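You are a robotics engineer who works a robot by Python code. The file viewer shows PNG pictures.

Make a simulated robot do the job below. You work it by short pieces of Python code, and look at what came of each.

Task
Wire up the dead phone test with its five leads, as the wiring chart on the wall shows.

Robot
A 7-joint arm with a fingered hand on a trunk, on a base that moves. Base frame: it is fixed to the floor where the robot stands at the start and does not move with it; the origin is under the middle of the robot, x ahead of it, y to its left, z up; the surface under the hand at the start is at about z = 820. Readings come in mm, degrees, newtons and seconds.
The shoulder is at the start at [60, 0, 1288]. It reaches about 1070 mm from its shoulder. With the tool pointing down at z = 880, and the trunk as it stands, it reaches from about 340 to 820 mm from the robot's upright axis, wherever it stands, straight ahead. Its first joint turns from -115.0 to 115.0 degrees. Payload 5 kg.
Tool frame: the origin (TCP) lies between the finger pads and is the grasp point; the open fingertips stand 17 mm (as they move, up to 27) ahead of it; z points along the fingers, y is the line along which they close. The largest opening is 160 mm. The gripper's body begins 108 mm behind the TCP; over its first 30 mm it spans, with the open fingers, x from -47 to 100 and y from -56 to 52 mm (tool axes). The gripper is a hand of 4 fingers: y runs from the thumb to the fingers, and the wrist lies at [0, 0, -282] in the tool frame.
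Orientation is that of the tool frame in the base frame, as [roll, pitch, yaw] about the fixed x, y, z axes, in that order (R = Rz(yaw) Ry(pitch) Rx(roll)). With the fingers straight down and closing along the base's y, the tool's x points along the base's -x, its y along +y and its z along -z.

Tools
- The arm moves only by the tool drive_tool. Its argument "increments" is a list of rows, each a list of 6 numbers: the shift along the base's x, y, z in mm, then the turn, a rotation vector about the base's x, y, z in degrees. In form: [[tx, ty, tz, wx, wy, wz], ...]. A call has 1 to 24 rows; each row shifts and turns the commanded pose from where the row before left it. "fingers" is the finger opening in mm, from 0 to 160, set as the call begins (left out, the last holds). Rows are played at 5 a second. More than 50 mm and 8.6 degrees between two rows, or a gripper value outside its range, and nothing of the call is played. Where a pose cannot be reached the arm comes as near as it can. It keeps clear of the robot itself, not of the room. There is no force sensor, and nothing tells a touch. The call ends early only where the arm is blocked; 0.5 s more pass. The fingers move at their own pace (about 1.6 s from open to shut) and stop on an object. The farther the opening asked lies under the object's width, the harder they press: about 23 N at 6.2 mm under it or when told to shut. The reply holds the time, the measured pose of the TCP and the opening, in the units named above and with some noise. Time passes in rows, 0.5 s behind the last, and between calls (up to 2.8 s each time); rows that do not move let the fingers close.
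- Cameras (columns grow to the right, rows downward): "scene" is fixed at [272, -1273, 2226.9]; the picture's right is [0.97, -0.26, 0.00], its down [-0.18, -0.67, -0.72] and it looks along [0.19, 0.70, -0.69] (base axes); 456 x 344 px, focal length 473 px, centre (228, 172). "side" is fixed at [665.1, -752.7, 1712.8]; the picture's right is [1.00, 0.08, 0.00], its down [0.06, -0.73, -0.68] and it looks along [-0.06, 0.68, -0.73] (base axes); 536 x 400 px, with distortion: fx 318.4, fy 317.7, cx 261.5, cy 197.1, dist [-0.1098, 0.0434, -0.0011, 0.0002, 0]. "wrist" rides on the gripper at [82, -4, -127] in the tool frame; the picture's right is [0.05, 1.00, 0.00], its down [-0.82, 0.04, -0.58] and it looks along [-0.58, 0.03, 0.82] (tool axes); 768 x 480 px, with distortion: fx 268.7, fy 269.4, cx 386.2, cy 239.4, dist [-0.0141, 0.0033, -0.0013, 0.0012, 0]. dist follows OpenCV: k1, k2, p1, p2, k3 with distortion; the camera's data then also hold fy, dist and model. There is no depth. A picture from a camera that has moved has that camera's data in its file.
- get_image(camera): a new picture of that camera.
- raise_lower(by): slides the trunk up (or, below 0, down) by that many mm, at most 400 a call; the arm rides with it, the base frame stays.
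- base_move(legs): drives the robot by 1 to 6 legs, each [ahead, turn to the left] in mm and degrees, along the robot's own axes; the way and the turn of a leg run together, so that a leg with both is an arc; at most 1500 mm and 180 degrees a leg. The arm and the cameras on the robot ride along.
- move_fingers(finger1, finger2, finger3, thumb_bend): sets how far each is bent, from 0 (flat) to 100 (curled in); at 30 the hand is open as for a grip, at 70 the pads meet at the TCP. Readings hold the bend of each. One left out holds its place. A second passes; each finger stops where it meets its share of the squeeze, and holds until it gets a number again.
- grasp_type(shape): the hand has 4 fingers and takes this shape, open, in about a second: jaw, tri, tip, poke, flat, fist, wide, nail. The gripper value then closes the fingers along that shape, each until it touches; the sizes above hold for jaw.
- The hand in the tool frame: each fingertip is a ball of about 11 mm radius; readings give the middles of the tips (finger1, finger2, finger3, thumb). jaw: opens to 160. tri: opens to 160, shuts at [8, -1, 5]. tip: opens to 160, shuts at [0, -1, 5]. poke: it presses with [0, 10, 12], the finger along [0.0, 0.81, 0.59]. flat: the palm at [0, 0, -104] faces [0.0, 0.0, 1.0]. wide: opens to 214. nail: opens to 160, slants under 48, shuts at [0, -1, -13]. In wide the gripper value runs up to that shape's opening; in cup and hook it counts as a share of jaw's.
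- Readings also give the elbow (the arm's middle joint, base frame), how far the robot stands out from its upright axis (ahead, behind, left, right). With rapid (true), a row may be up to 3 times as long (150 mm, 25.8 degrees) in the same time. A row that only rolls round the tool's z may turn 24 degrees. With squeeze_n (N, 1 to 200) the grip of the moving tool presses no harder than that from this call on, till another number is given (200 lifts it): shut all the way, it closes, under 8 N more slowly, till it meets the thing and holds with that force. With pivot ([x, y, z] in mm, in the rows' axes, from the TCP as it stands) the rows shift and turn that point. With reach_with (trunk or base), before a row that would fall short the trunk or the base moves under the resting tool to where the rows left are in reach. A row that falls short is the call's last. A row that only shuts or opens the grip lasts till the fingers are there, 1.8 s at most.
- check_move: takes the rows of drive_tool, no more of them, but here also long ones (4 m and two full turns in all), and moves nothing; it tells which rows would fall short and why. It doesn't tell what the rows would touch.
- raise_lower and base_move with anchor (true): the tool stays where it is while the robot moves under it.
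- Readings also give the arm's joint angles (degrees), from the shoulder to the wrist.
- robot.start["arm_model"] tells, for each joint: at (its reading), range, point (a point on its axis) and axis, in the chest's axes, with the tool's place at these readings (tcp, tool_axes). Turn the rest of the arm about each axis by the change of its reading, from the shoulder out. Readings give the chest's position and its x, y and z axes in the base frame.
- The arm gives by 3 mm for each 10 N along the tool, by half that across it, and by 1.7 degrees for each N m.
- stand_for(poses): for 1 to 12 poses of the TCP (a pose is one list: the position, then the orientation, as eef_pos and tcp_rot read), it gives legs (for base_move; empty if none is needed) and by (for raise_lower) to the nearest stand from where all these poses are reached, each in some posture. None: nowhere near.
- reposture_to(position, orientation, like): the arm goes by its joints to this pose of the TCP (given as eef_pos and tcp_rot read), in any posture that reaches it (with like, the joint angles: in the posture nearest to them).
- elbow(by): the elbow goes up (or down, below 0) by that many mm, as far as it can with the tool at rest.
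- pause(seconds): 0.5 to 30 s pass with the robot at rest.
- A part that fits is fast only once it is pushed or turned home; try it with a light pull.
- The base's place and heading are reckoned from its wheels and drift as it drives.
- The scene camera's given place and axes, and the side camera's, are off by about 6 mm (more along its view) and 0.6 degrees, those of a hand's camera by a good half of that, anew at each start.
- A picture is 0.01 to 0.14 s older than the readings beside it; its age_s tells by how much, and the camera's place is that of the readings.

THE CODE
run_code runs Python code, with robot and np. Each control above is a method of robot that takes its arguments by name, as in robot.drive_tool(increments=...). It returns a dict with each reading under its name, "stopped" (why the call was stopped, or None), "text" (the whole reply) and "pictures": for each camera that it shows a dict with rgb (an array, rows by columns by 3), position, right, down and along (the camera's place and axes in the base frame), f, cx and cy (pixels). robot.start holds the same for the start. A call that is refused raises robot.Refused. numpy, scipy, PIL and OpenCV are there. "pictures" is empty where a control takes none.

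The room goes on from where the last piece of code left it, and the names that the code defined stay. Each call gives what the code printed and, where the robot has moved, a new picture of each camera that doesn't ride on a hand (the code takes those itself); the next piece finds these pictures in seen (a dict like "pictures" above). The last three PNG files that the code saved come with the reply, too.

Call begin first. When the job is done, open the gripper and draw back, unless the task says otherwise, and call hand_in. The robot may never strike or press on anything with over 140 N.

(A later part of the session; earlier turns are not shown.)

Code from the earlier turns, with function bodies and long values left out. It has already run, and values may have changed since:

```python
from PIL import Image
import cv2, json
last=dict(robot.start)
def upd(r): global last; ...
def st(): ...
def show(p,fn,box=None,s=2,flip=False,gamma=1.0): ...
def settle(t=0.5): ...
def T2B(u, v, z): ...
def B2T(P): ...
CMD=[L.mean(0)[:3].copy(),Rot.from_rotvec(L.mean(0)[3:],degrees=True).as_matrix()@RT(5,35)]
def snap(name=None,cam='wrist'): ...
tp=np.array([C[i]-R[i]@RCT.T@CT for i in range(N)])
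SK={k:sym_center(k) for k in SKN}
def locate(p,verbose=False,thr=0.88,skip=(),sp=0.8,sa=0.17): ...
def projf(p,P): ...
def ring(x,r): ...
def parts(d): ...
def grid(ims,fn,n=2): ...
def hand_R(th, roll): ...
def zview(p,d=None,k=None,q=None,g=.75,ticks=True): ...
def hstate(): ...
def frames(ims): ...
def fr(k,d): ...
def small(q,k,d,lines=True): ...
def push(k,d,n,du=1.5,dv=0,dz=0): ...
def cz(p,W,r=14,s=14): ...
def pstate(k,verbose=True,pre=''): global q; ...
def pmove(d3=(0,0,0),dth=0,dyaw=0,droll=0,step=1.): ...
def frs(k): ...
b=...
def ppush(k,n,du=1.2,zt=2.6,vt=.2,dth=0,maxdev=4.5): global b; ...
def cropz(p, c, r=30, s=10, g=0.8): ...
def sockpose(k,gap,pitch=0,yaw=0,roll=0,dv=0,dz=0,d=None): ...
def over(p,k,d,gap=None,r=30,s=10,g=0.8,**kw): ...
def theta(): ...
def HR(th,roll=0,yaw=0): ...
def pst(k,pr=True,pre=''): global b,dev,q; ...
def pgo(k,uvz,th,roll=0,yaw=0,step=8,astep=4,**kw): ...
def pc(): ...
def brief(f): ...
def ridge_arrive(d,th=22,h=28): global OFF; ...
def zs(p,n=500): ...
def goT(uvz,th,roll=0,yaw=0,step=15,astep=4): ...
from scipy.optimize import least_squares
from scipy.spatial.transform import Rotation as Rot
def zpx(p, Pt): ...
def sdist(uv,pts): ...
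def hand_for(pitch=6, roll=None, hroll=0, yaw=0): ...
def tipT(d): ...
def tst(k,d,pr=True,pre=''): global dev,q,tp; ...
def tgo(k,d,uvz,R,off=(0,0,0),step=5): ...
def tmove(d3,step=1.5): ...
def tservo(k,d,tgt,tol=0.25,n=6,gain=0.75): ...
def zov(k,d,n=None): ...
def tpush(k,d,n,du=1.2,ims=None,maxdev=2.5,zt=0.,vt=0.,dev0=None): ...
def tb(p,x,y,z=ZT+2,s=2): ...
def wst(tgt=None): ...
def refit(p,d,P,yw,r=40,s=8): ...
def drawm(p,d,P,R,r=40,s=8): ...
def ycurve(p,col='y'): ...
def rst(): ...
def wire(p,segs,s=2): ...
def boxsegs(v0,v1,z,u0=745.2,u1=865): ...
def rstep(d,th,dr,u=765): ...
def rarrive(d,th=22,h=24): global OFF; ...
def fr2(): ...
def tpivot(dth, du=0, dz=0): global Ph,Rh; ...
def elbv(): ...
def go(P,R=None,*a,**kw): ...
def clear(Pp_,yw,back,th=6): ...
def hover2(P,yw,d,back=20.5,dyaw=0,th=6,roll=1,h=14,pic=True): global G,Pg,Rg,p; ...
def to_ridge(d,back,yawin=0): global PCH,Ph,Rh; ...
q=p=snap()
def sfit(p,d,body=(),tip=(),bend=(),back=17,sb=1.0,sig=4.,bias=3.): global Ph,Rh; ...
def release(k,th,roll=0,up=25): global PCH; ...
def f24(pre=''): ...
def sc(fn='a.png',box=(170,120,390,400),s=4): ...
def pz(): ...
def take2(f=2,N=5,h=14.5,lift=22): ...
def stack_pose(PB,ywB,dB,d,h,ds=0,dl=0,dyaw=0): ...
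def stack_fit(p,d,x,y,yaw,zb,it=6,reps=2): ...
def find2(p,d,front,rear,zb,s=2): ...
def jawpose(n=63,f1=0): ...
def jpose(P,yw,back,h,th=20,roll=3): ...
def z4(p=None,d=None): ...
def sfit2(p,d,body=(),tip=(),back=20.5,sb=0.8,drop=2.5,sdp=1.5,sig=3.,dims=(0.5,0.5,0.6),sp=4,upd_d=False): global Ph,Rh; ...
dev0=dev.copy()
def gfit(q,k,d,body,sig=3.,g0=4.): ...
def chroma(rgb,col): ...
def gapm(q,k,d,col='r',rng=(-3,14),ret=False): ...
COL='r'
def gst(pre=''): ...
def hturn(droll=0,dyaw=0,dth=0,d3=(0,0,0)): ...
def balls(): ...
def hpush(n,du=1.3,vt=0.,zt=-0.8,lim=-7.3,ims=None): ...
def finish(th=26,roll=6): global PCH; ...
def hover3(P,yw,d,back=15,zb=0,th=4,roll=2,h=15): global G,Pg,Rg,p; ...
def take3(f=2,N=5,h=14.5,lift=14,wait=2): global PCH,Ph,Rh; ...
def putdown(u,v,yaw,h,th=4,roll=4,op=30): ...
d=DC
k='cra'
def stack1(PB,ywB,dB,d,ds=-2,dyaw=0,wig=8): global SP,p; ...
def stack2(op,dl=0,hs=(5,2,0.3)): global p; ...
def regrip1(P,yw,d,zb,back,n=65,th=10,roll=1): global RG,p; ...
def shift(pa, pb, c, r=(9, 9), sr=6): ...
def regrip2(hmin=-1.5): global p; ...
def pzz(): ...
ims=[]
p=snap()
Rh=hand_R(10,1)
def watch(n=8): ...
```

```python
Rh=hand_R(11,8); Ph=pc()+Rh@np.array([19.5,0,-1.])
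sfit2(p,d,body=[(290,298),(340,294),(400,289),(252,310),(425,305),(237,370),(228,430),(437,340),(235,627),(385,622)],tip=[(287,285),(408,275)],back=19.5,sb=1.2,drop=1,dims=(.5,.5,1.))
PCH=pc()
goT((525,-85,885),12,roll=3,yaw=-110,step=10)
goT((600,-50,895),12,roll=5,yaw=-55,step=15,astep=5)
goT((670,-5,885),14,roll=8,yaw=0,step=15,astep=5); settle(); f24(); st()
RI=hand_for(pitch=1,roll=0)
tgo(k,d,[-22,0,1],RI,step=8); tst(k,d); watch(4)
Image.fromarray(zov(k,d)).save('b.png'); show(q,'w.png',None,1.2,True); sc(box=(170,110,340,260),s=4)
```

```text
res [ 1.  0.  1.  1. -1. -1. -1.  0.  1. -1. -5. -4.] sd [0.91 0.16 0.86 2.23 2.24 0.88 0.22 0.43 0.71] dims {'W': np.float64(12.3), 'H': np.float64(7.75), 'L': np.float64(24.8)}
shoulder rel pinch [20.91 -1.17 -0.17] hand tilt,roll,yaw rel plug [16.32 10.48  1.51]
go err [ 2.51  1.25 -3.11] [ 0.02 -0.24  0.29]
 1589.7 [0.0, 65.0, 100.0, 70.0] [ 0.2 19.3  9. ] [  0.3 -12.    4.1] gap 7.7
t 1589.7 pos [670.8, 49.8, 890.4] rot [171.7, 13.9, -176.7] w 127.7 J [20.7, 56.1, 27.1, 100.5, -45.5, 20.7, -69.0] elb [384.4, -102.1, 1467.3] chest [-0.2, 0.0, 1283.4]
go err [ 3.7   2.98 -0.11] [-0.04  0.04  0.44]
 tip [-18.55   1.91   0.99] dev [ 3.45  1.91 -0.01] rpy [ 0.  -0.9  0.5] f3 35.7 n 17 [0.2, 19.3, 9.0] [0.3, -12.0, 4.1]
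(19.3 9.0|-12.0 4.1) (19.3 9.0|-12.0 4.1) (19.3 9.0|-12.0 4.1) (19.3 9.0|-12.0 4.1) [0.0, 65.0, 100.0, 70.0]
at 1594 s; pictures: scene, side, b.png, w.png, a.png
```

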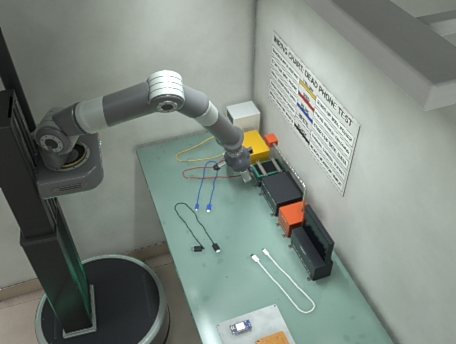

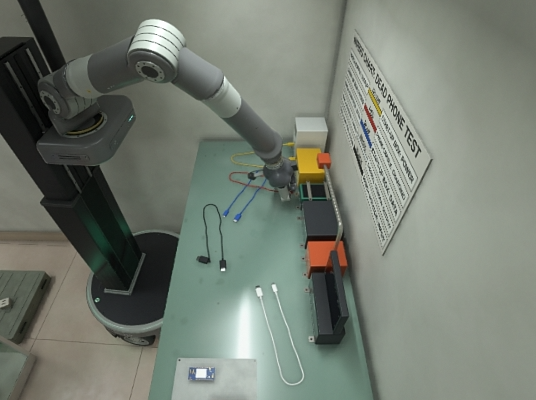

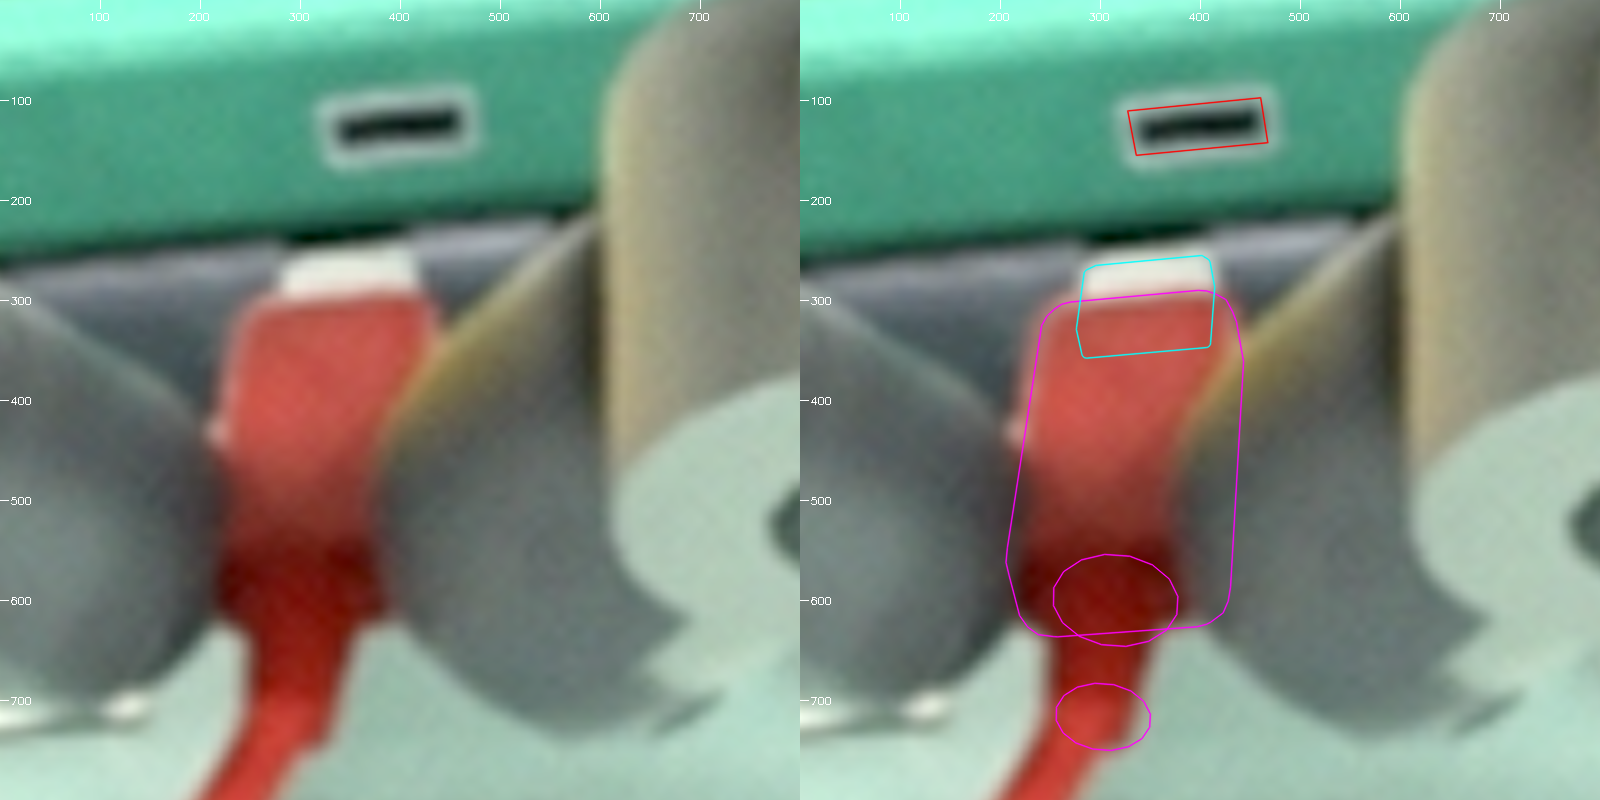

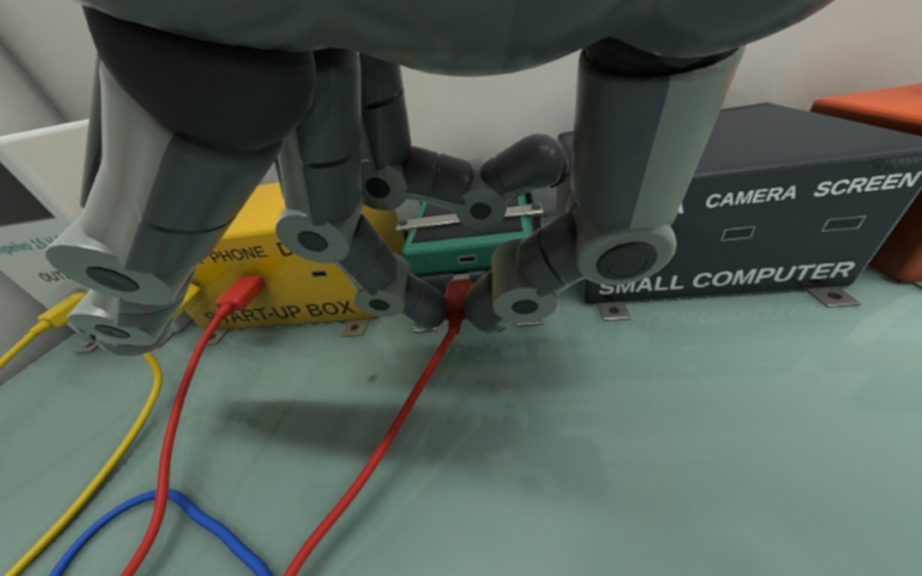

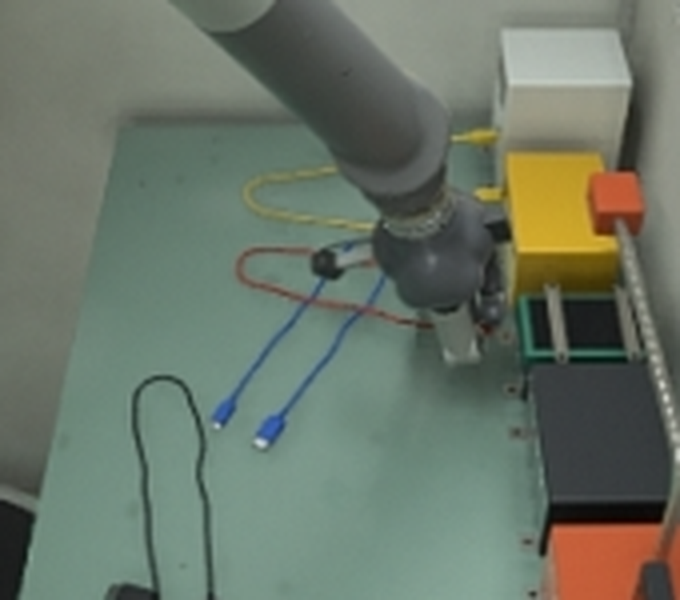

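```python
def sfit3(p,d,body=(),tip=(),boot=(),back=20.5,sb=1.0,drop=1.,sdp=1.2,sig=3.,dims=(.3,.3,.5),sp=4,upd_d=False,tb_=0):
    global Ph,Rh
    R0=Rh.copy(); P0=Ph.copy(); pc_=pc()
    def pose(x): return P0+R0@x[:3], R0@Rot.from_rotvec(np.radians(x[3:6])).as_matrix()
    def dd(x): e=dict(d); e['W']+=x[6]; e['H']+=x[7]; e['L']+=x[8]; return e
    def fun(x):
        P,R=pose(x); r=[]; e=dd(x); B,Tp,_=parts(e); Bo=np.vstack([ring(-e['L'],3.4),ring(-e['L']-e['bl'],2.6)])
        for pts,M,bi in ((body,B,0),(tip,Tp,tb_),(boot,Bo,0)):
            if len(pts): r+=list((sdist(zpx(p,M@R.T+P),pts)-bi)/sig)
        rel=R.T@(P-pc_)
        r+=[(rel[0]-back)/sb,(rel[2]+drop)/sdp,x[1]/4]+list(x[3:6]/np.array([6,sp,6]))+list(x[6:]/np.array(dims))
        return np.array(r)
    s=least_squares(fun,np.zeros(9)); Ph,Rh=pose(s.x)
    sd=np.sqrt(np.diag(np.linalg.inv(s.jac.T@s.jac)))
    print('res',(s.fun[:-9]*sig).round(0),'sd',sd[:6].round(2),'dims',[round(float(dd(s.x)[k_]),2) for k_ in 'WHL']); hstate()
    if upd_d: d.update({k_:round(float(dd(s.x)[k_]),2) for k_ in 'WHL'})
print(sdist(np.array([[0,0],[10,0],[10,10],[0,10.]]),[(12,5)]))
sfit3(q,d,body=[(290,298),(350,294),(400,290),(245,308),(428,303),(228,360),(218,410),(437,335),(232,630),(375,623)],tip=[(320,252),(380,247),(282,280),(415,272)],boot=[(247,660),(247,700),(352,650),(335,720),(310,752)],back=19.8,upd_d=True)
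Image.fromarray(zview(q,d)[150:,50:650]).save('a.png')
```

```text
[2.]
res [-1. -2. -1.  1. -0.  2.  3. -1. -0. -2.  1.  1. -2.  3. -2. -4. -2. -3.  1.] sd [0.76 0.17 0.56 1.67 0.87 0.34] dims [12.86, 7.34, 24.51]
shoulder rel pinch [20.7  -0.58 -0.42] hand tilt,roll,yaw rel plug [13.78 10.58  2.58]
at 1594 s; pictures: a.png
```

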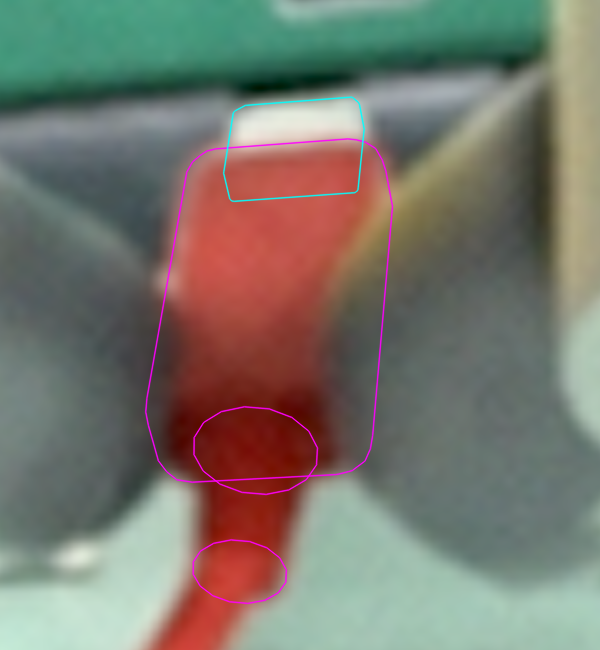

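```python
RI=hand_for(pitch=1,roll=0); tst(k,d)
tgo(k,d,[-8,0,0],RI,off=dev,step=4); tservo(k,d,[-2.2,0,0],tol=0.2,n=8)
Image.fromarray(zov(k,d)[100:]).save('b.png')
```

```text
tip [-18.81   1.68   1.95] dev [3.45 1.83 0.01] rpy [ 0.1 -3.4 -1.1] f3 35.7 n 17 [0.2, 19.3, 9.0] [0.3, -12.0, 4.1]
go err [4.01 0.91 0.23] [ 0.32 -0.23  0.27]
go err [4.08 1.06 0.24] [ 0.32 -0.23  0.27]
servo 4 tip [-1.99  0.07  0.12] dev [3.47 1.23 1.08] rpy [ 0.3 -1.1  0.2] f3 25.3 n 17 [0.2, 19.3, 9.0] [0.3, -12.0, 4.1]
at 1600 s; pictures: scene, side, b.png
```

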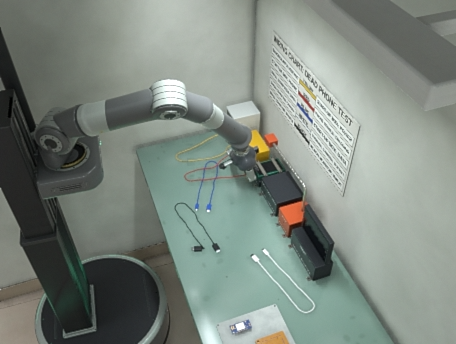

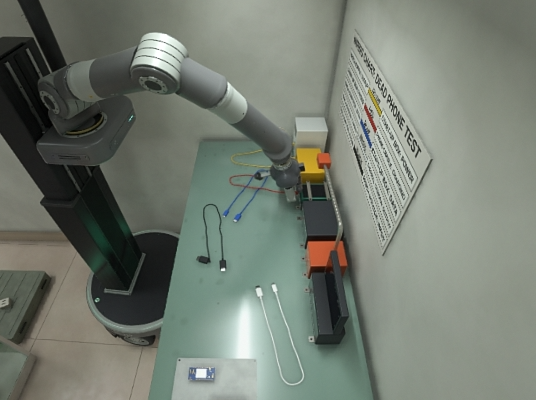

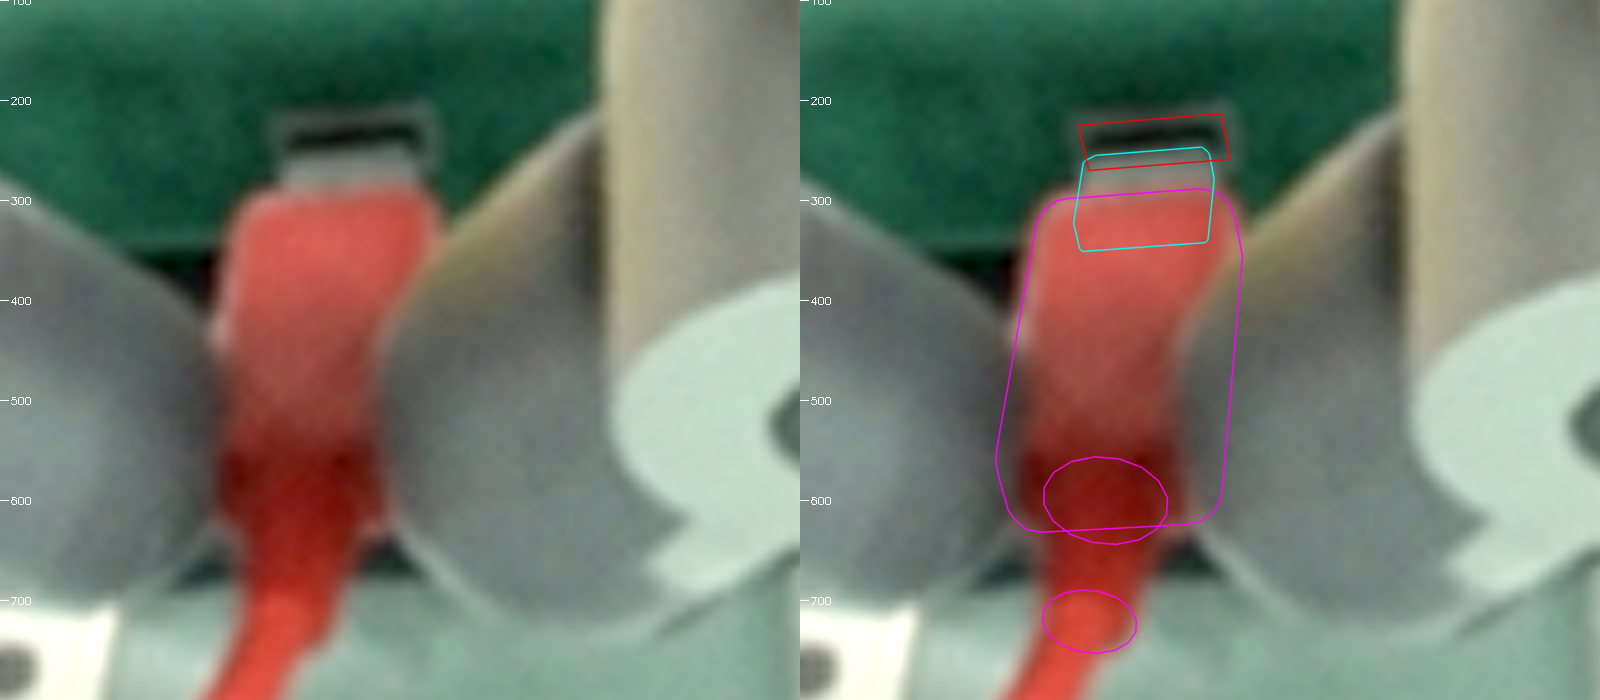

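```python
def tp2(n,du=1.2,maxdev=2.2,vt=0.,zt=0.,ims=None):
    for i in range(n):
        tmove([du,np.clip(0.6*(vt-tp[1]),-.4,.4),np.clip(0.6*(zt-tp[2]),-.4,.4)]); tst(k,d,pr=False); f=np.array(last['fingertips'])
        print('tip',tp.round(1),'dev',(dev-dev0).round(1),'gap',gapm(q,k,d,COL),'y',f[1,1],f[3,1],'z',f[1,2],f[3,2],q['nloc'])
        if ims is not None: ims.append(cv2.resize(zview(q,d,k,q,ticks=False)[100:750,50:600],None,fx=.48,fy=.48,interpolation=cv2.INTER_AREA))
        if dev[0]-dev0[0]<-maxdev: break
ims=[]; dev0=dev.copy()
tp2(6,ims=ims,vt=-0.05); grid(ims,'a.png',6)
```

```text
go err [3.88 1.23 0.51] [ 0.32 -0.23  0.27]
tip [-1.2 -0.2 -0.9] dev [-0.4 -0.2 -1. ] gap 8.4 y 19.3 -11.2 z 9.0 3.9 17
go err [ 3.79  2.23 -0.19] [ 0.31 -0.13  0.27]
tip [-0.4  0.2  0. ] dev [-0.8  0.1 -0.4] gap 7.71 y 19.3 -11.2 z 9.0 3.9 16
tip [ 0.1 -0.1  0.1] dev [-1.5  0.  -0.4] gap 7.28 y 19.3 -11.2 z 9.0 3.9 16
tip [ 1.1  0.  -0.4] dev [-1.7  0.1 -0.8] gap 6.41 y 19.3 -11.2 z 9.0 3.9 15
tip [ 1.6  0.1 -1. ] dev [-2.5  0.3 -1.6] gap 5.98 y 19.3 -11.2 z 9.0 3.9 15
at 1604 s; pictures: scene, side, a.png
```

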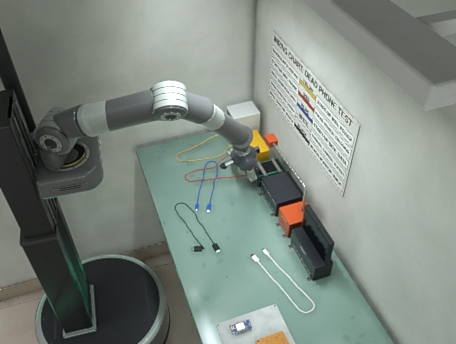

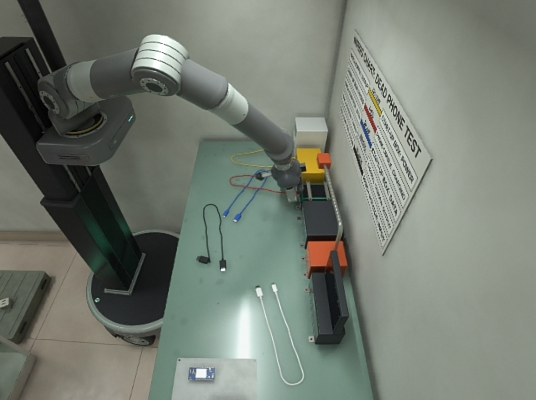

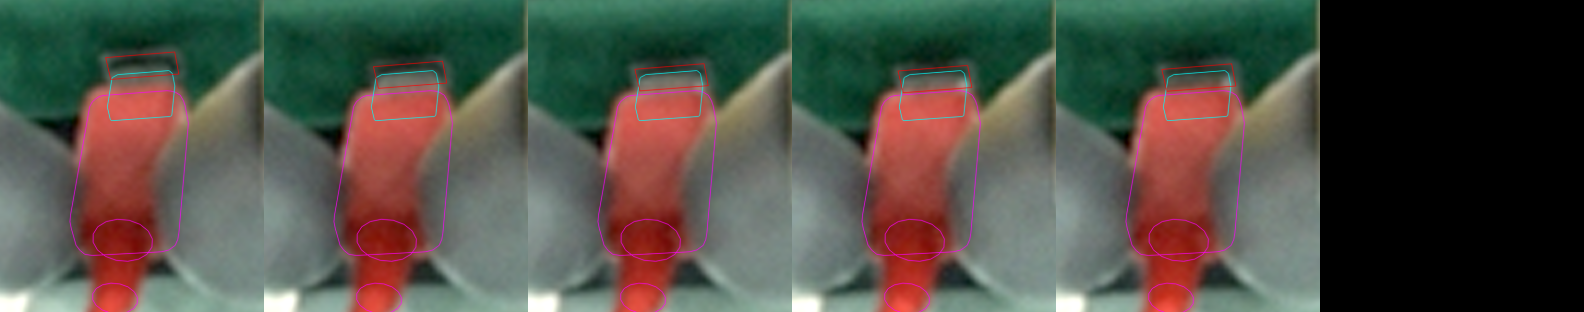

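```python
ims=[]
tmove([0,0,0.6]); tp2(3,ims=ims,vt=0,maxdev=5); grid(ims,'a.png',3); Image.fromarray(zov(k,d)[100:]).save('b.png')
```

```text
tip [ 1.7  0.4 -0.1] dev [-3.5  0.6 -1.8] gap 5.86 y 19.3 -11.2 z 9.0 3.9 15
tip [2.5 0.1 0.1] dev [-3.9  0.6 -1.6] gap 5.25 y 19.3 -11.2 z 9.0 3.9 15
tip [3.1 0.5 0.3] dev [-4.5  1.  -1.3] gap 4.9 y 19.3 -11.2 z 9.0 3.9 15
at 1608 s; pictures: scene, side, a.png, b.png
```

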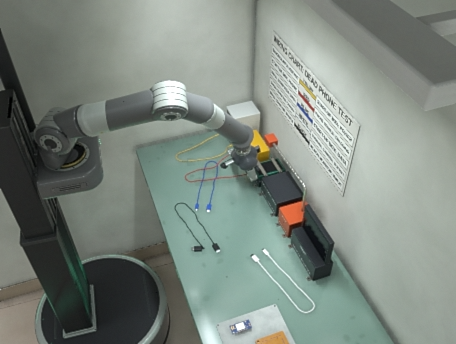

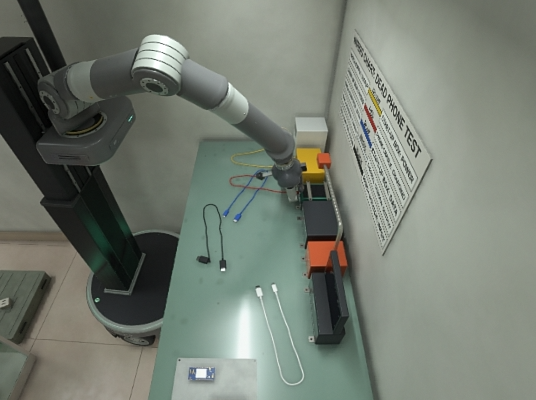

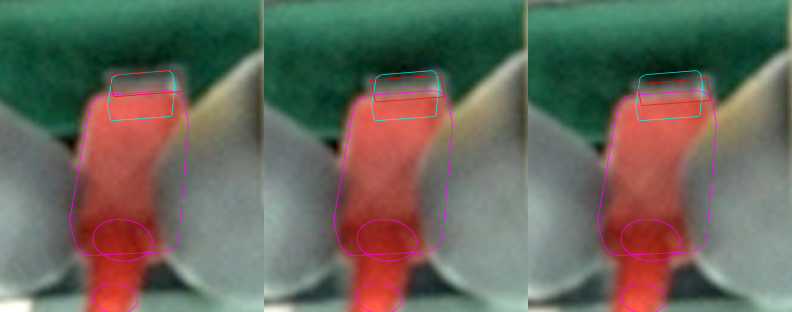

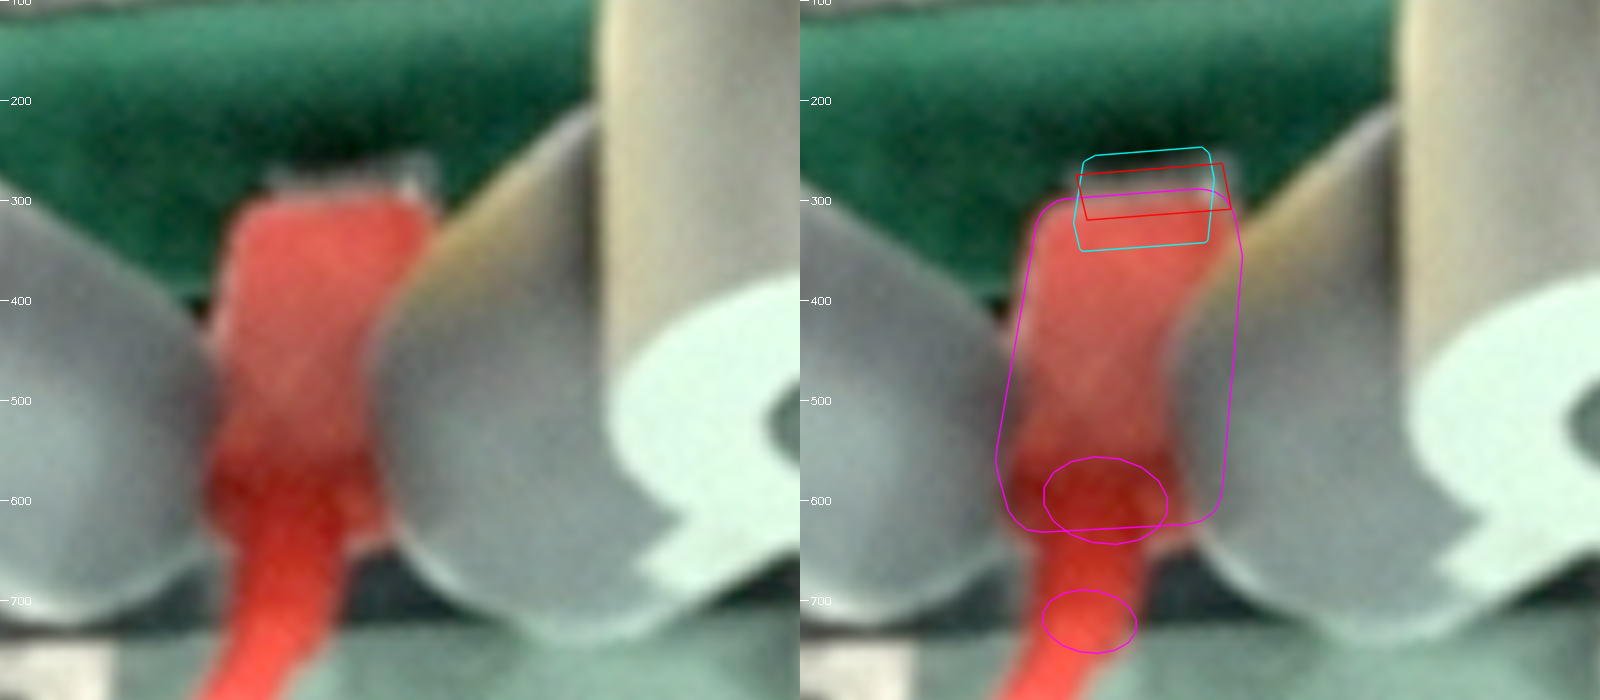

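```python
ims=[]
tp2(3,ims=ims,vt=-0.4,maxdev=6.5); grid(ims,'a.png',3)
```

```text
tip [ 3.8 -0.2  0.6] dev [-5.   0.8 -0.8] gap 4.5 y 19.3 -11.2 z 9.0 3.9 16
tip [ 4.6 -0.8  0. ] dev [-5.4  0.3 -1.1] gap 4.2 y 19.3 -10.5 z 9.0 2.7 16
tip [10.3 -0.5  0.6] dev [-0.9  0.3 -0.5] gap 3.81 y 17.1 -6.9 z 7.6 1.6 17
at 1611 s; pictures: scene, side, a.png
```

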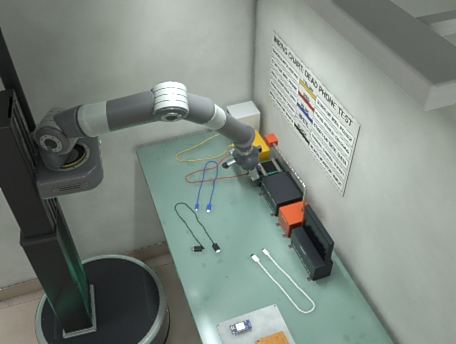

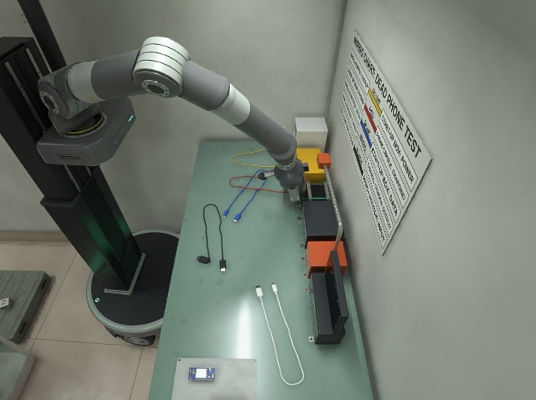

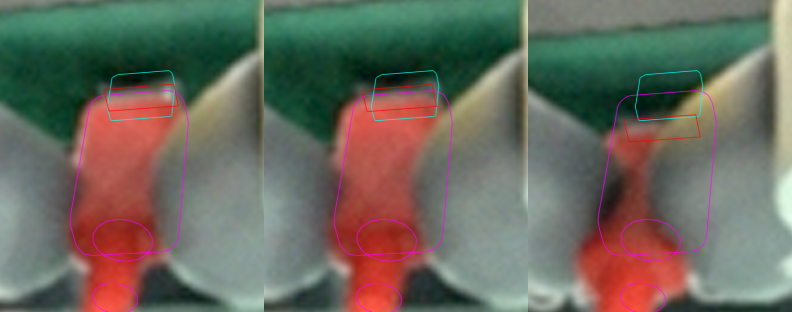

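```python
FREE=dev0+[-1.5,0,-0.7]
tmove([-1.5,0,4],step=3); upd(robot.move_fingers(finger2=63,thumb_bend=63)); f24()
PCH=np.array([0,0,5.])
pgo(k,[-39,0,22],24,roll=6,step=8); settle(); gst()
Image.fromarray(np.hstack([over(q,k,d,3.2,r=30,s=9),over(q,k,d,None,r=30,s=9)])).save('a.png'); show(q,'w.png',None,1.2,True); st()
```

```text
go err [ 4.35  1.34 -1.22] [ 0.22 -0.14  0.25]
 1613.5 [0.0, 63.0, 100.0, 63.0] [-0.7 24.3  6.6] [ -0.1 -26.3   3.5] gap 26.7
go err [4.54 0.01 1.7 ] [ 0.31 -0.03  0.2 ]
 gap 0.11 pinch [-37.9  -0.7  22.7] dev [ 1.1 -0.7  0.7] y 24.3 -26.3 z 6.6 3.5
t 1615.3 pos [702.7, 62.2, 893.1] rot [173.2, 23.8, -177.4] w 142.2 J [7.4, 53.1, 12.4, 102.8, -43.9, 2.2, -53.4] elb [391.8, -34.8, 1486.3] chest [0.1, -0.5, 1282.5]
at 1615 s; pictures: scene, side, a.png, w.png
```

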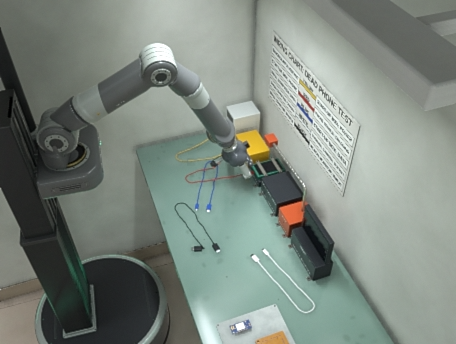

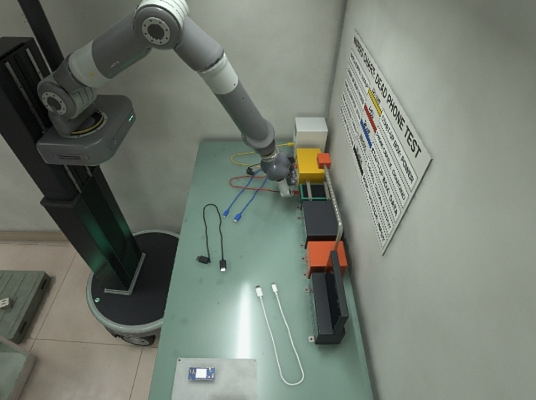

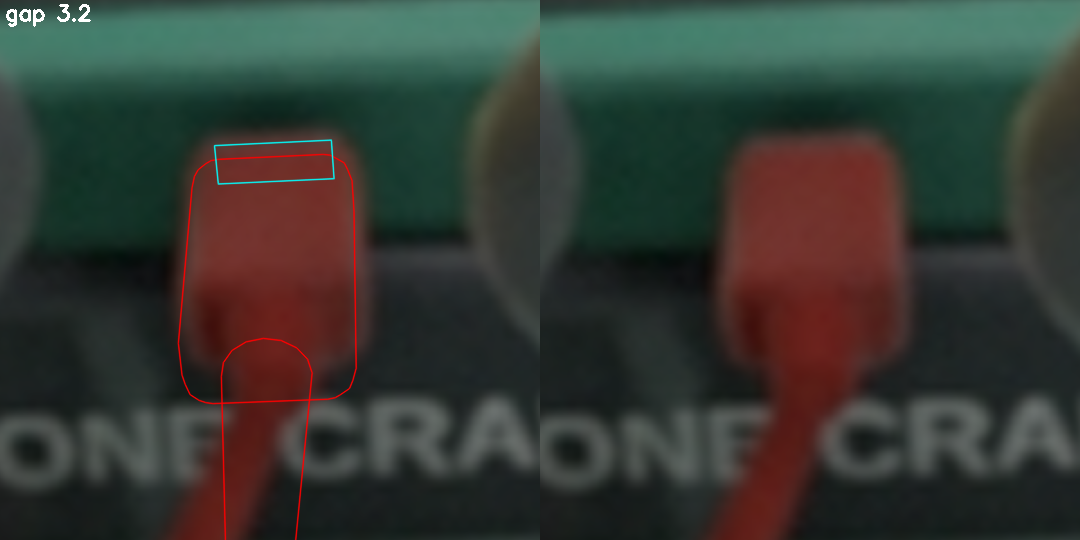

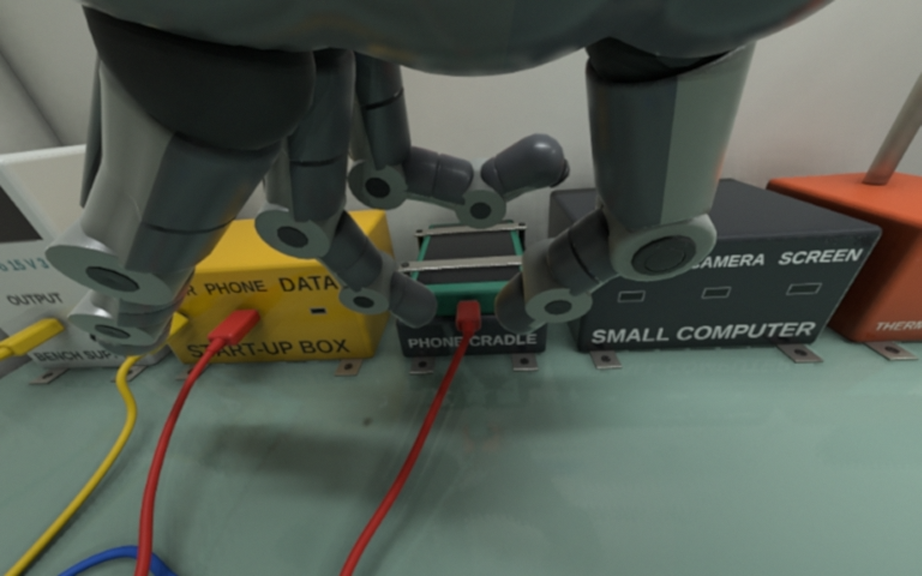

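```python
def behind(u,th=26,roll=6,z=-0.7):
    global FREE,PCH
    ims=[]; PCH=np.array([0,0,5.])
    pgo(k,[u,0,8],th,roll=roll,step=8); settle(); gst(); FREE=dev.copy()
    pgo(k,[u,0,z],th,roll=roll,step=4); settle(); gst()
    upd(robot.move_fingers(finger2=66,thumb_bend=66)); gst(); ims.append(z4(q))
    tmove([np.clip(u-b[0],-1.5,1.5),np.clip(-b[1],-2,2),np.clip(z-b[2],-2,2)])
    upd(robot.move_fingers(finger2=68,thumb_bend=68)); gst(); ims.append(z4(q))
    upd(robot.move_fingers(finger2=71,thumb_bend=70)); PCH=pc(); gst(); balls(); ims.append(z4(q))
    FREE=dev*[1,0,0]+FREE*[0,1,1]
    Image.fromarray(np.hstack(ims)).save('b.png')
Image.fromarray(over(q,k,d,0,r=30,s=7)).save('w.png')
behind(-35.5)
```

```text
gap -0.16 pinch [-33.8  -1.1   9. ] dev [ 1.7 -1.1  1. ] y 24.3 -26.3 z 6.6 3.5
 gap 0.2 pinch [-34.5   0.6  -1.1] dev [ 1.   0.6 -0.4] y 24.3 -26.3 z 6.6 3.5
 gap 0.32 pinch [-34.5   0.7  -1.1] dev [ 1.   0.7 -0.4] y 18.0 -21.2 z 5.6 3.8
go err [ 4.09  1.17 -0.4 ] [0.11 0.25 0.58]
 gap -0.05 pinch [-35.7   0.1  -1.3] dev [ 0.8  0.7 -1. ] y 15.3 -16.9 z 7.5 4.8
 gap 1.46 pinch [-36.1   1.3  -0.5] dev [ 0.2  0.7 -1.1] y 10.5 -9.9 z 5.8 3.1
   balls [array([-35.5,  10.6,  -0.7]), array([-36.7, -10. ,  -0.6])]
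at 1623 s; pictures: scene, side, w.png, b.png
```

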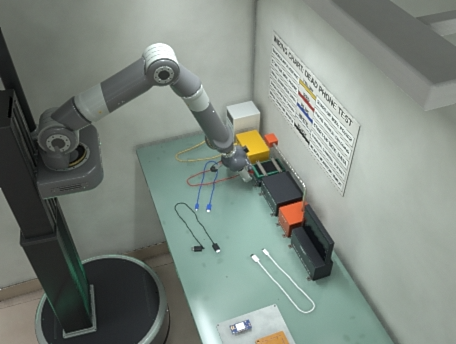

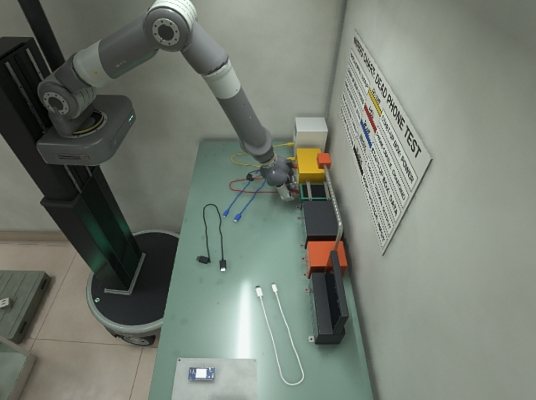

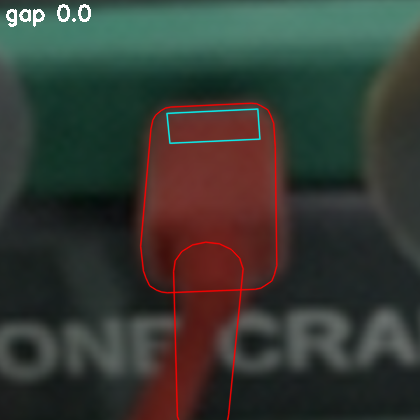

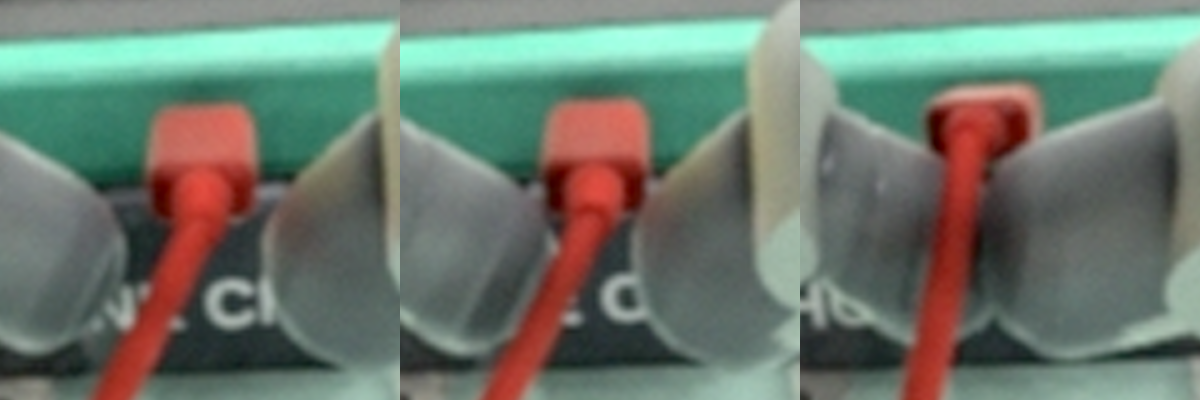

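```python
upd(robot.move_fingers(finger2=64,thumb_bend=64)); PCH=np.array([0,0,5.]); settle(); gst(); a=zview(q,None,k,q)
pgo(k,[-39,0,22],24,roll=6,step=8); settle(); gst()
Image.fromarray(np.hstack([cv2.resize(a,(540,540),interpolation=cv2.INTER_AREA),over(q,k,d,0,r=30,s=9),over(q,k,d,None,r=30,s=9)])).save('a.png')
```

```text
gap 0.8 pinch [-35.7   0.1  -1.3] dev [ 0.5  0.8 -1. ] y 22.7 -25.2 z 5.9 3.7
go err [ 4.24  2.15 -0.54] [ 0.05 -0.44  0.38]
 gap -2.13 pinch [-38.8   1.3  21.5] dev [ 0.2  1.3 -0.5] y 22.7 -25.2 z 5.9 3.7
at 1626 s; pictures: scene, side, a.png
```

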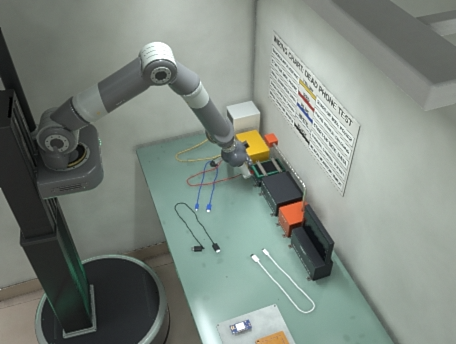

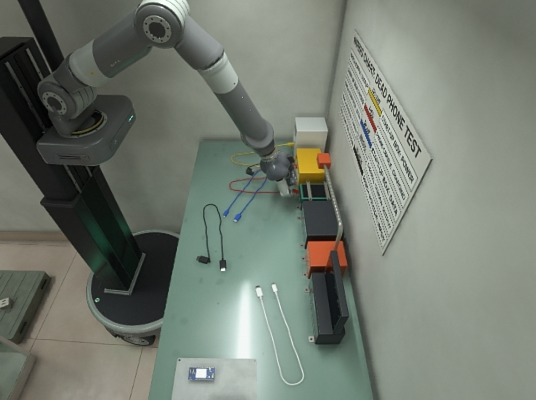

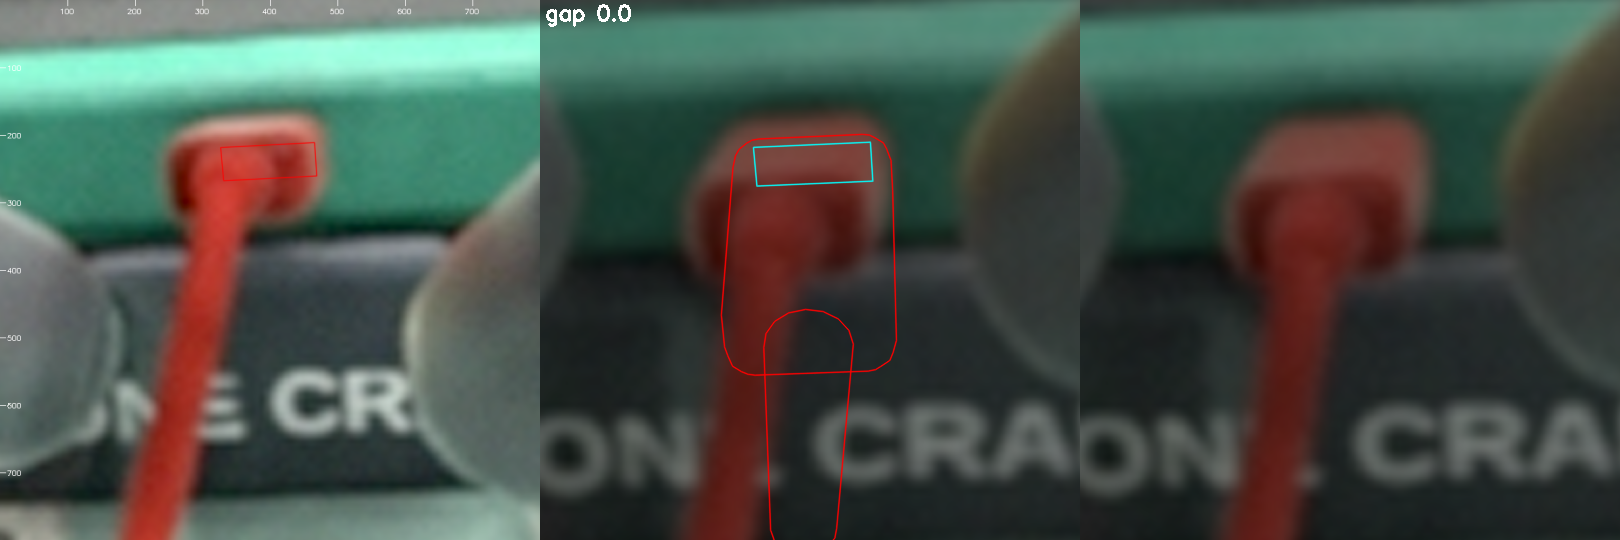

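```python
qa=q
pgo(k,[-45,-25,45],20,roll=3,yaw=35,step=10); settle(); qb=locate(snap()); print(qb['nloc']); st()
def cv(q,k,r=30,s=10):
    c=projf(q,T2B(*(SK[k]+[-12,0,2]))[None])[0]; o,f_=cropz(q,c,r,s,0.7); o=np.ascontiguousarray(o)
    for t in range(100,2*r*s,100):
        cv2.putText(o,str(t),(t-12,12),0,.35,(255,255,255)); cv2.putText(o,str(t),(2,t+4),0,.35,(255,255,255))
    return o,f_
oa,fa=cv(qa,k); ob,fb=cv(qb,k)
Image.fromarray(np.hstack([oa,ob])).save('a.png'); show(qb,'w.png',None,1.2,True)
```

```text
go err [4.81 0.51 1.31] [0.1  0.04 0.43]
13
t 1628.3 pos [699.3, 37.4, 916.0] rot [176.7, 20.0, -140.8] w 141.0 J [35.7, 63.6, 44.6, 95.2, -57.4, 32.4, -109.8] elb [367.9, -187.0, 1430.7] chest [-0.0, -0.2, 1282.5]
at 1628 s; pictures: scene, side, a.png, w.png
```

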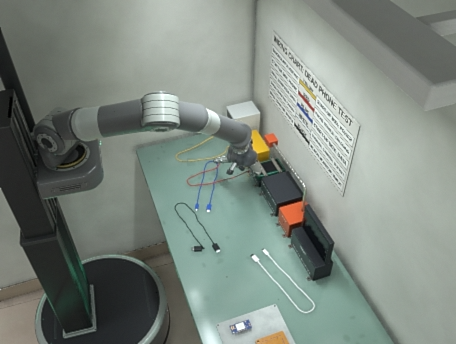

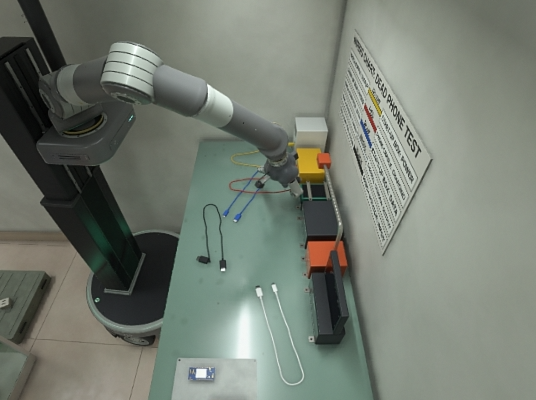

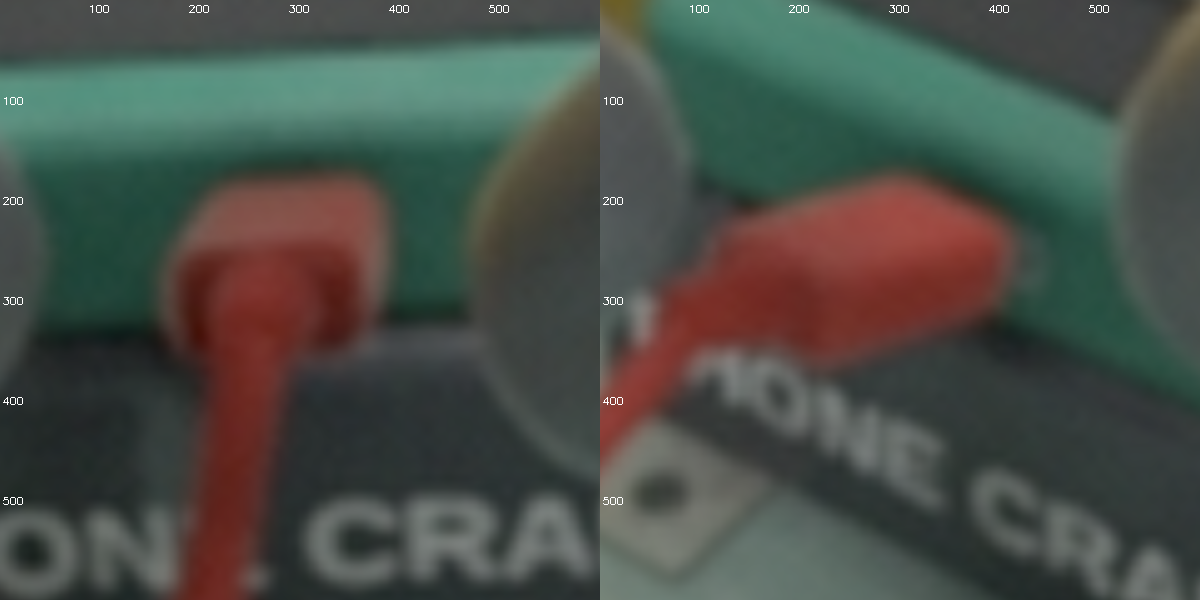

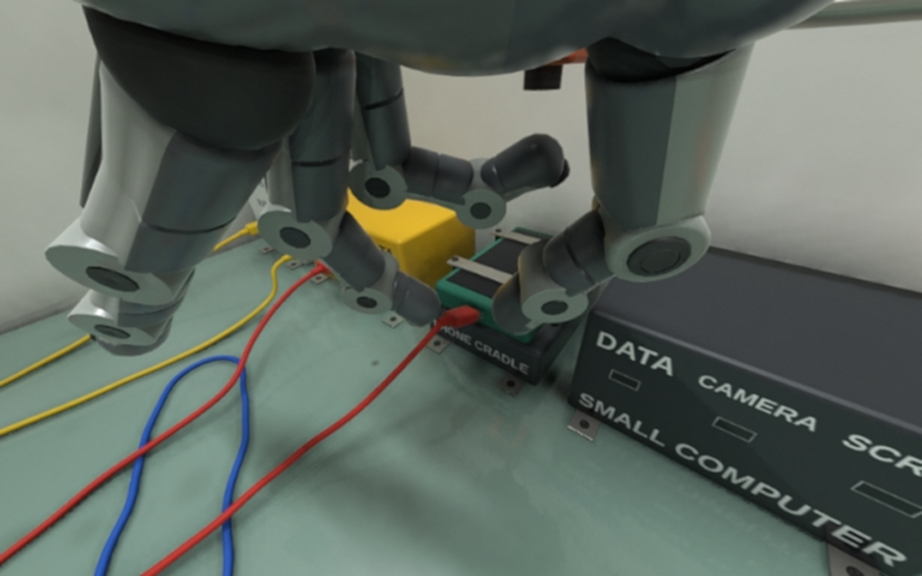

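```python
def gfit2(views,k,d,x0=(1,10,0,0,0,0),sig=3.,so=(1.,1.)):
    def pose(x): return sockpose(k,x[0],pitch=x[1],yaw=x[2],roll=x[3],dv=x[4],dz=x[5])
    def fun(x):
        e=dict(d); e['W']+=x[6]; e['H']+=x[7]; e['L']+=x[8]; B=parts(e)[0]; P,R=pose(x); r=[]
        for q_,f_,pts in views: r+=list(sdist(f_(projf(q_,B@R.T+P)),pts)/sig)
        return np.r_[r,x[1]/30,x[2]/15,x[3]/6,x[4]/so[0],x[5]/so[1],x[6]/.5,x[7]/.5,x[8]/.7]
    s=least_squares(fun,list(x0)+[0,0,0]); sd=np.sqrt(np.diag(np.linalg.inv(s.jac.T@s.jac)))
    print('gap,pitch,yaw,roll,dv,dz,dW,dH,dL',s.x.round(2),'sd',sd.round(2),'res',(s.fun[:-8]*sig).round(0)); return s.x
x=gfit2([(qa,fa,[(260,177),(340,173),(377,183),(391,230),(382,300),(345,350),(195,355),(163,290),(200,205)]),(qb,fb,[(200,200),(280,177),(305,173),(360,200),(412,237),(405,295),(300,342),(230,365),(130,225)])],k,d)
Pp_,Rp_=sockpose(k,x[0],pitch=x[1],yaw=x[2],roll=x[3],dv=x[4],dz=x[5])
for s_ in (6.5,0,-20,-24.5,-33.6): print(s_,(np.array(B2T(Pp_+Rp_[:,0]*s_))-SK[k]).round(1))
```

```text
gap,pitch,yaw,roll,dv,dz,dW,dH,dL [ 4.48 20.73 -2.75 -0.59 -0.06  1.75  0.66  0.36 -0.35] sd [0.37 0.84 0.82 1.24 0.24 0.29 0.2  0.28 0.61] res [ 1.  2. -1.  0.  1. -2. -0.  3. -2.  1.  1.  2. -0. -3.  1.  2.  1. -2.]
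6.5 [ 1.9 -0.2  1. ]
0 [-4.2  0.1  3.3]
-20 [-22.9   1.   10.4]
-24.5 [-27.1   1.2  12. ]
-33.6 [-35.6   1.6  15.2]
at 1628 s; pictures: none, as the robot has not moved
```

```python
PCH=np.array([0,0,5.])
pgo(k,[-35,0,45],10,roll=3,yaw=0,step=10); upd(robot.move_fingers(finger2=64,thumb_bend=64))
pgo(k,[-23,1,30],5,roll=3,yaw=-2,step=5); settle(); PCH=pc(); pst(k); FREE=dev.copy()
qc=q; oc,fc=cv(qc,k); Image.fromarray(oc).save('a.png'); show(q,'w.png',None,1.2,True); st()
```

```text
pinch [-23.87   1.38  29.93] dev-free [-0.65  0.64 -0.24] n 22 [0.4, 22.7, 5.9] [0.0, -25.2, 3.7]
t 1633.3 pos [717.6, 67.0, 901.4] rot [177.0, 5.0, -177.0] w 141.0 J [15.8, 63.4, 31.7, 80.9, -51.5, 48.0, -77.1] elb [412.3, -77.0, 1425.4] chest [0.1, -0.2, 1282.0]
at 1633 s; pictures: scene, side, a.png, w.png
```

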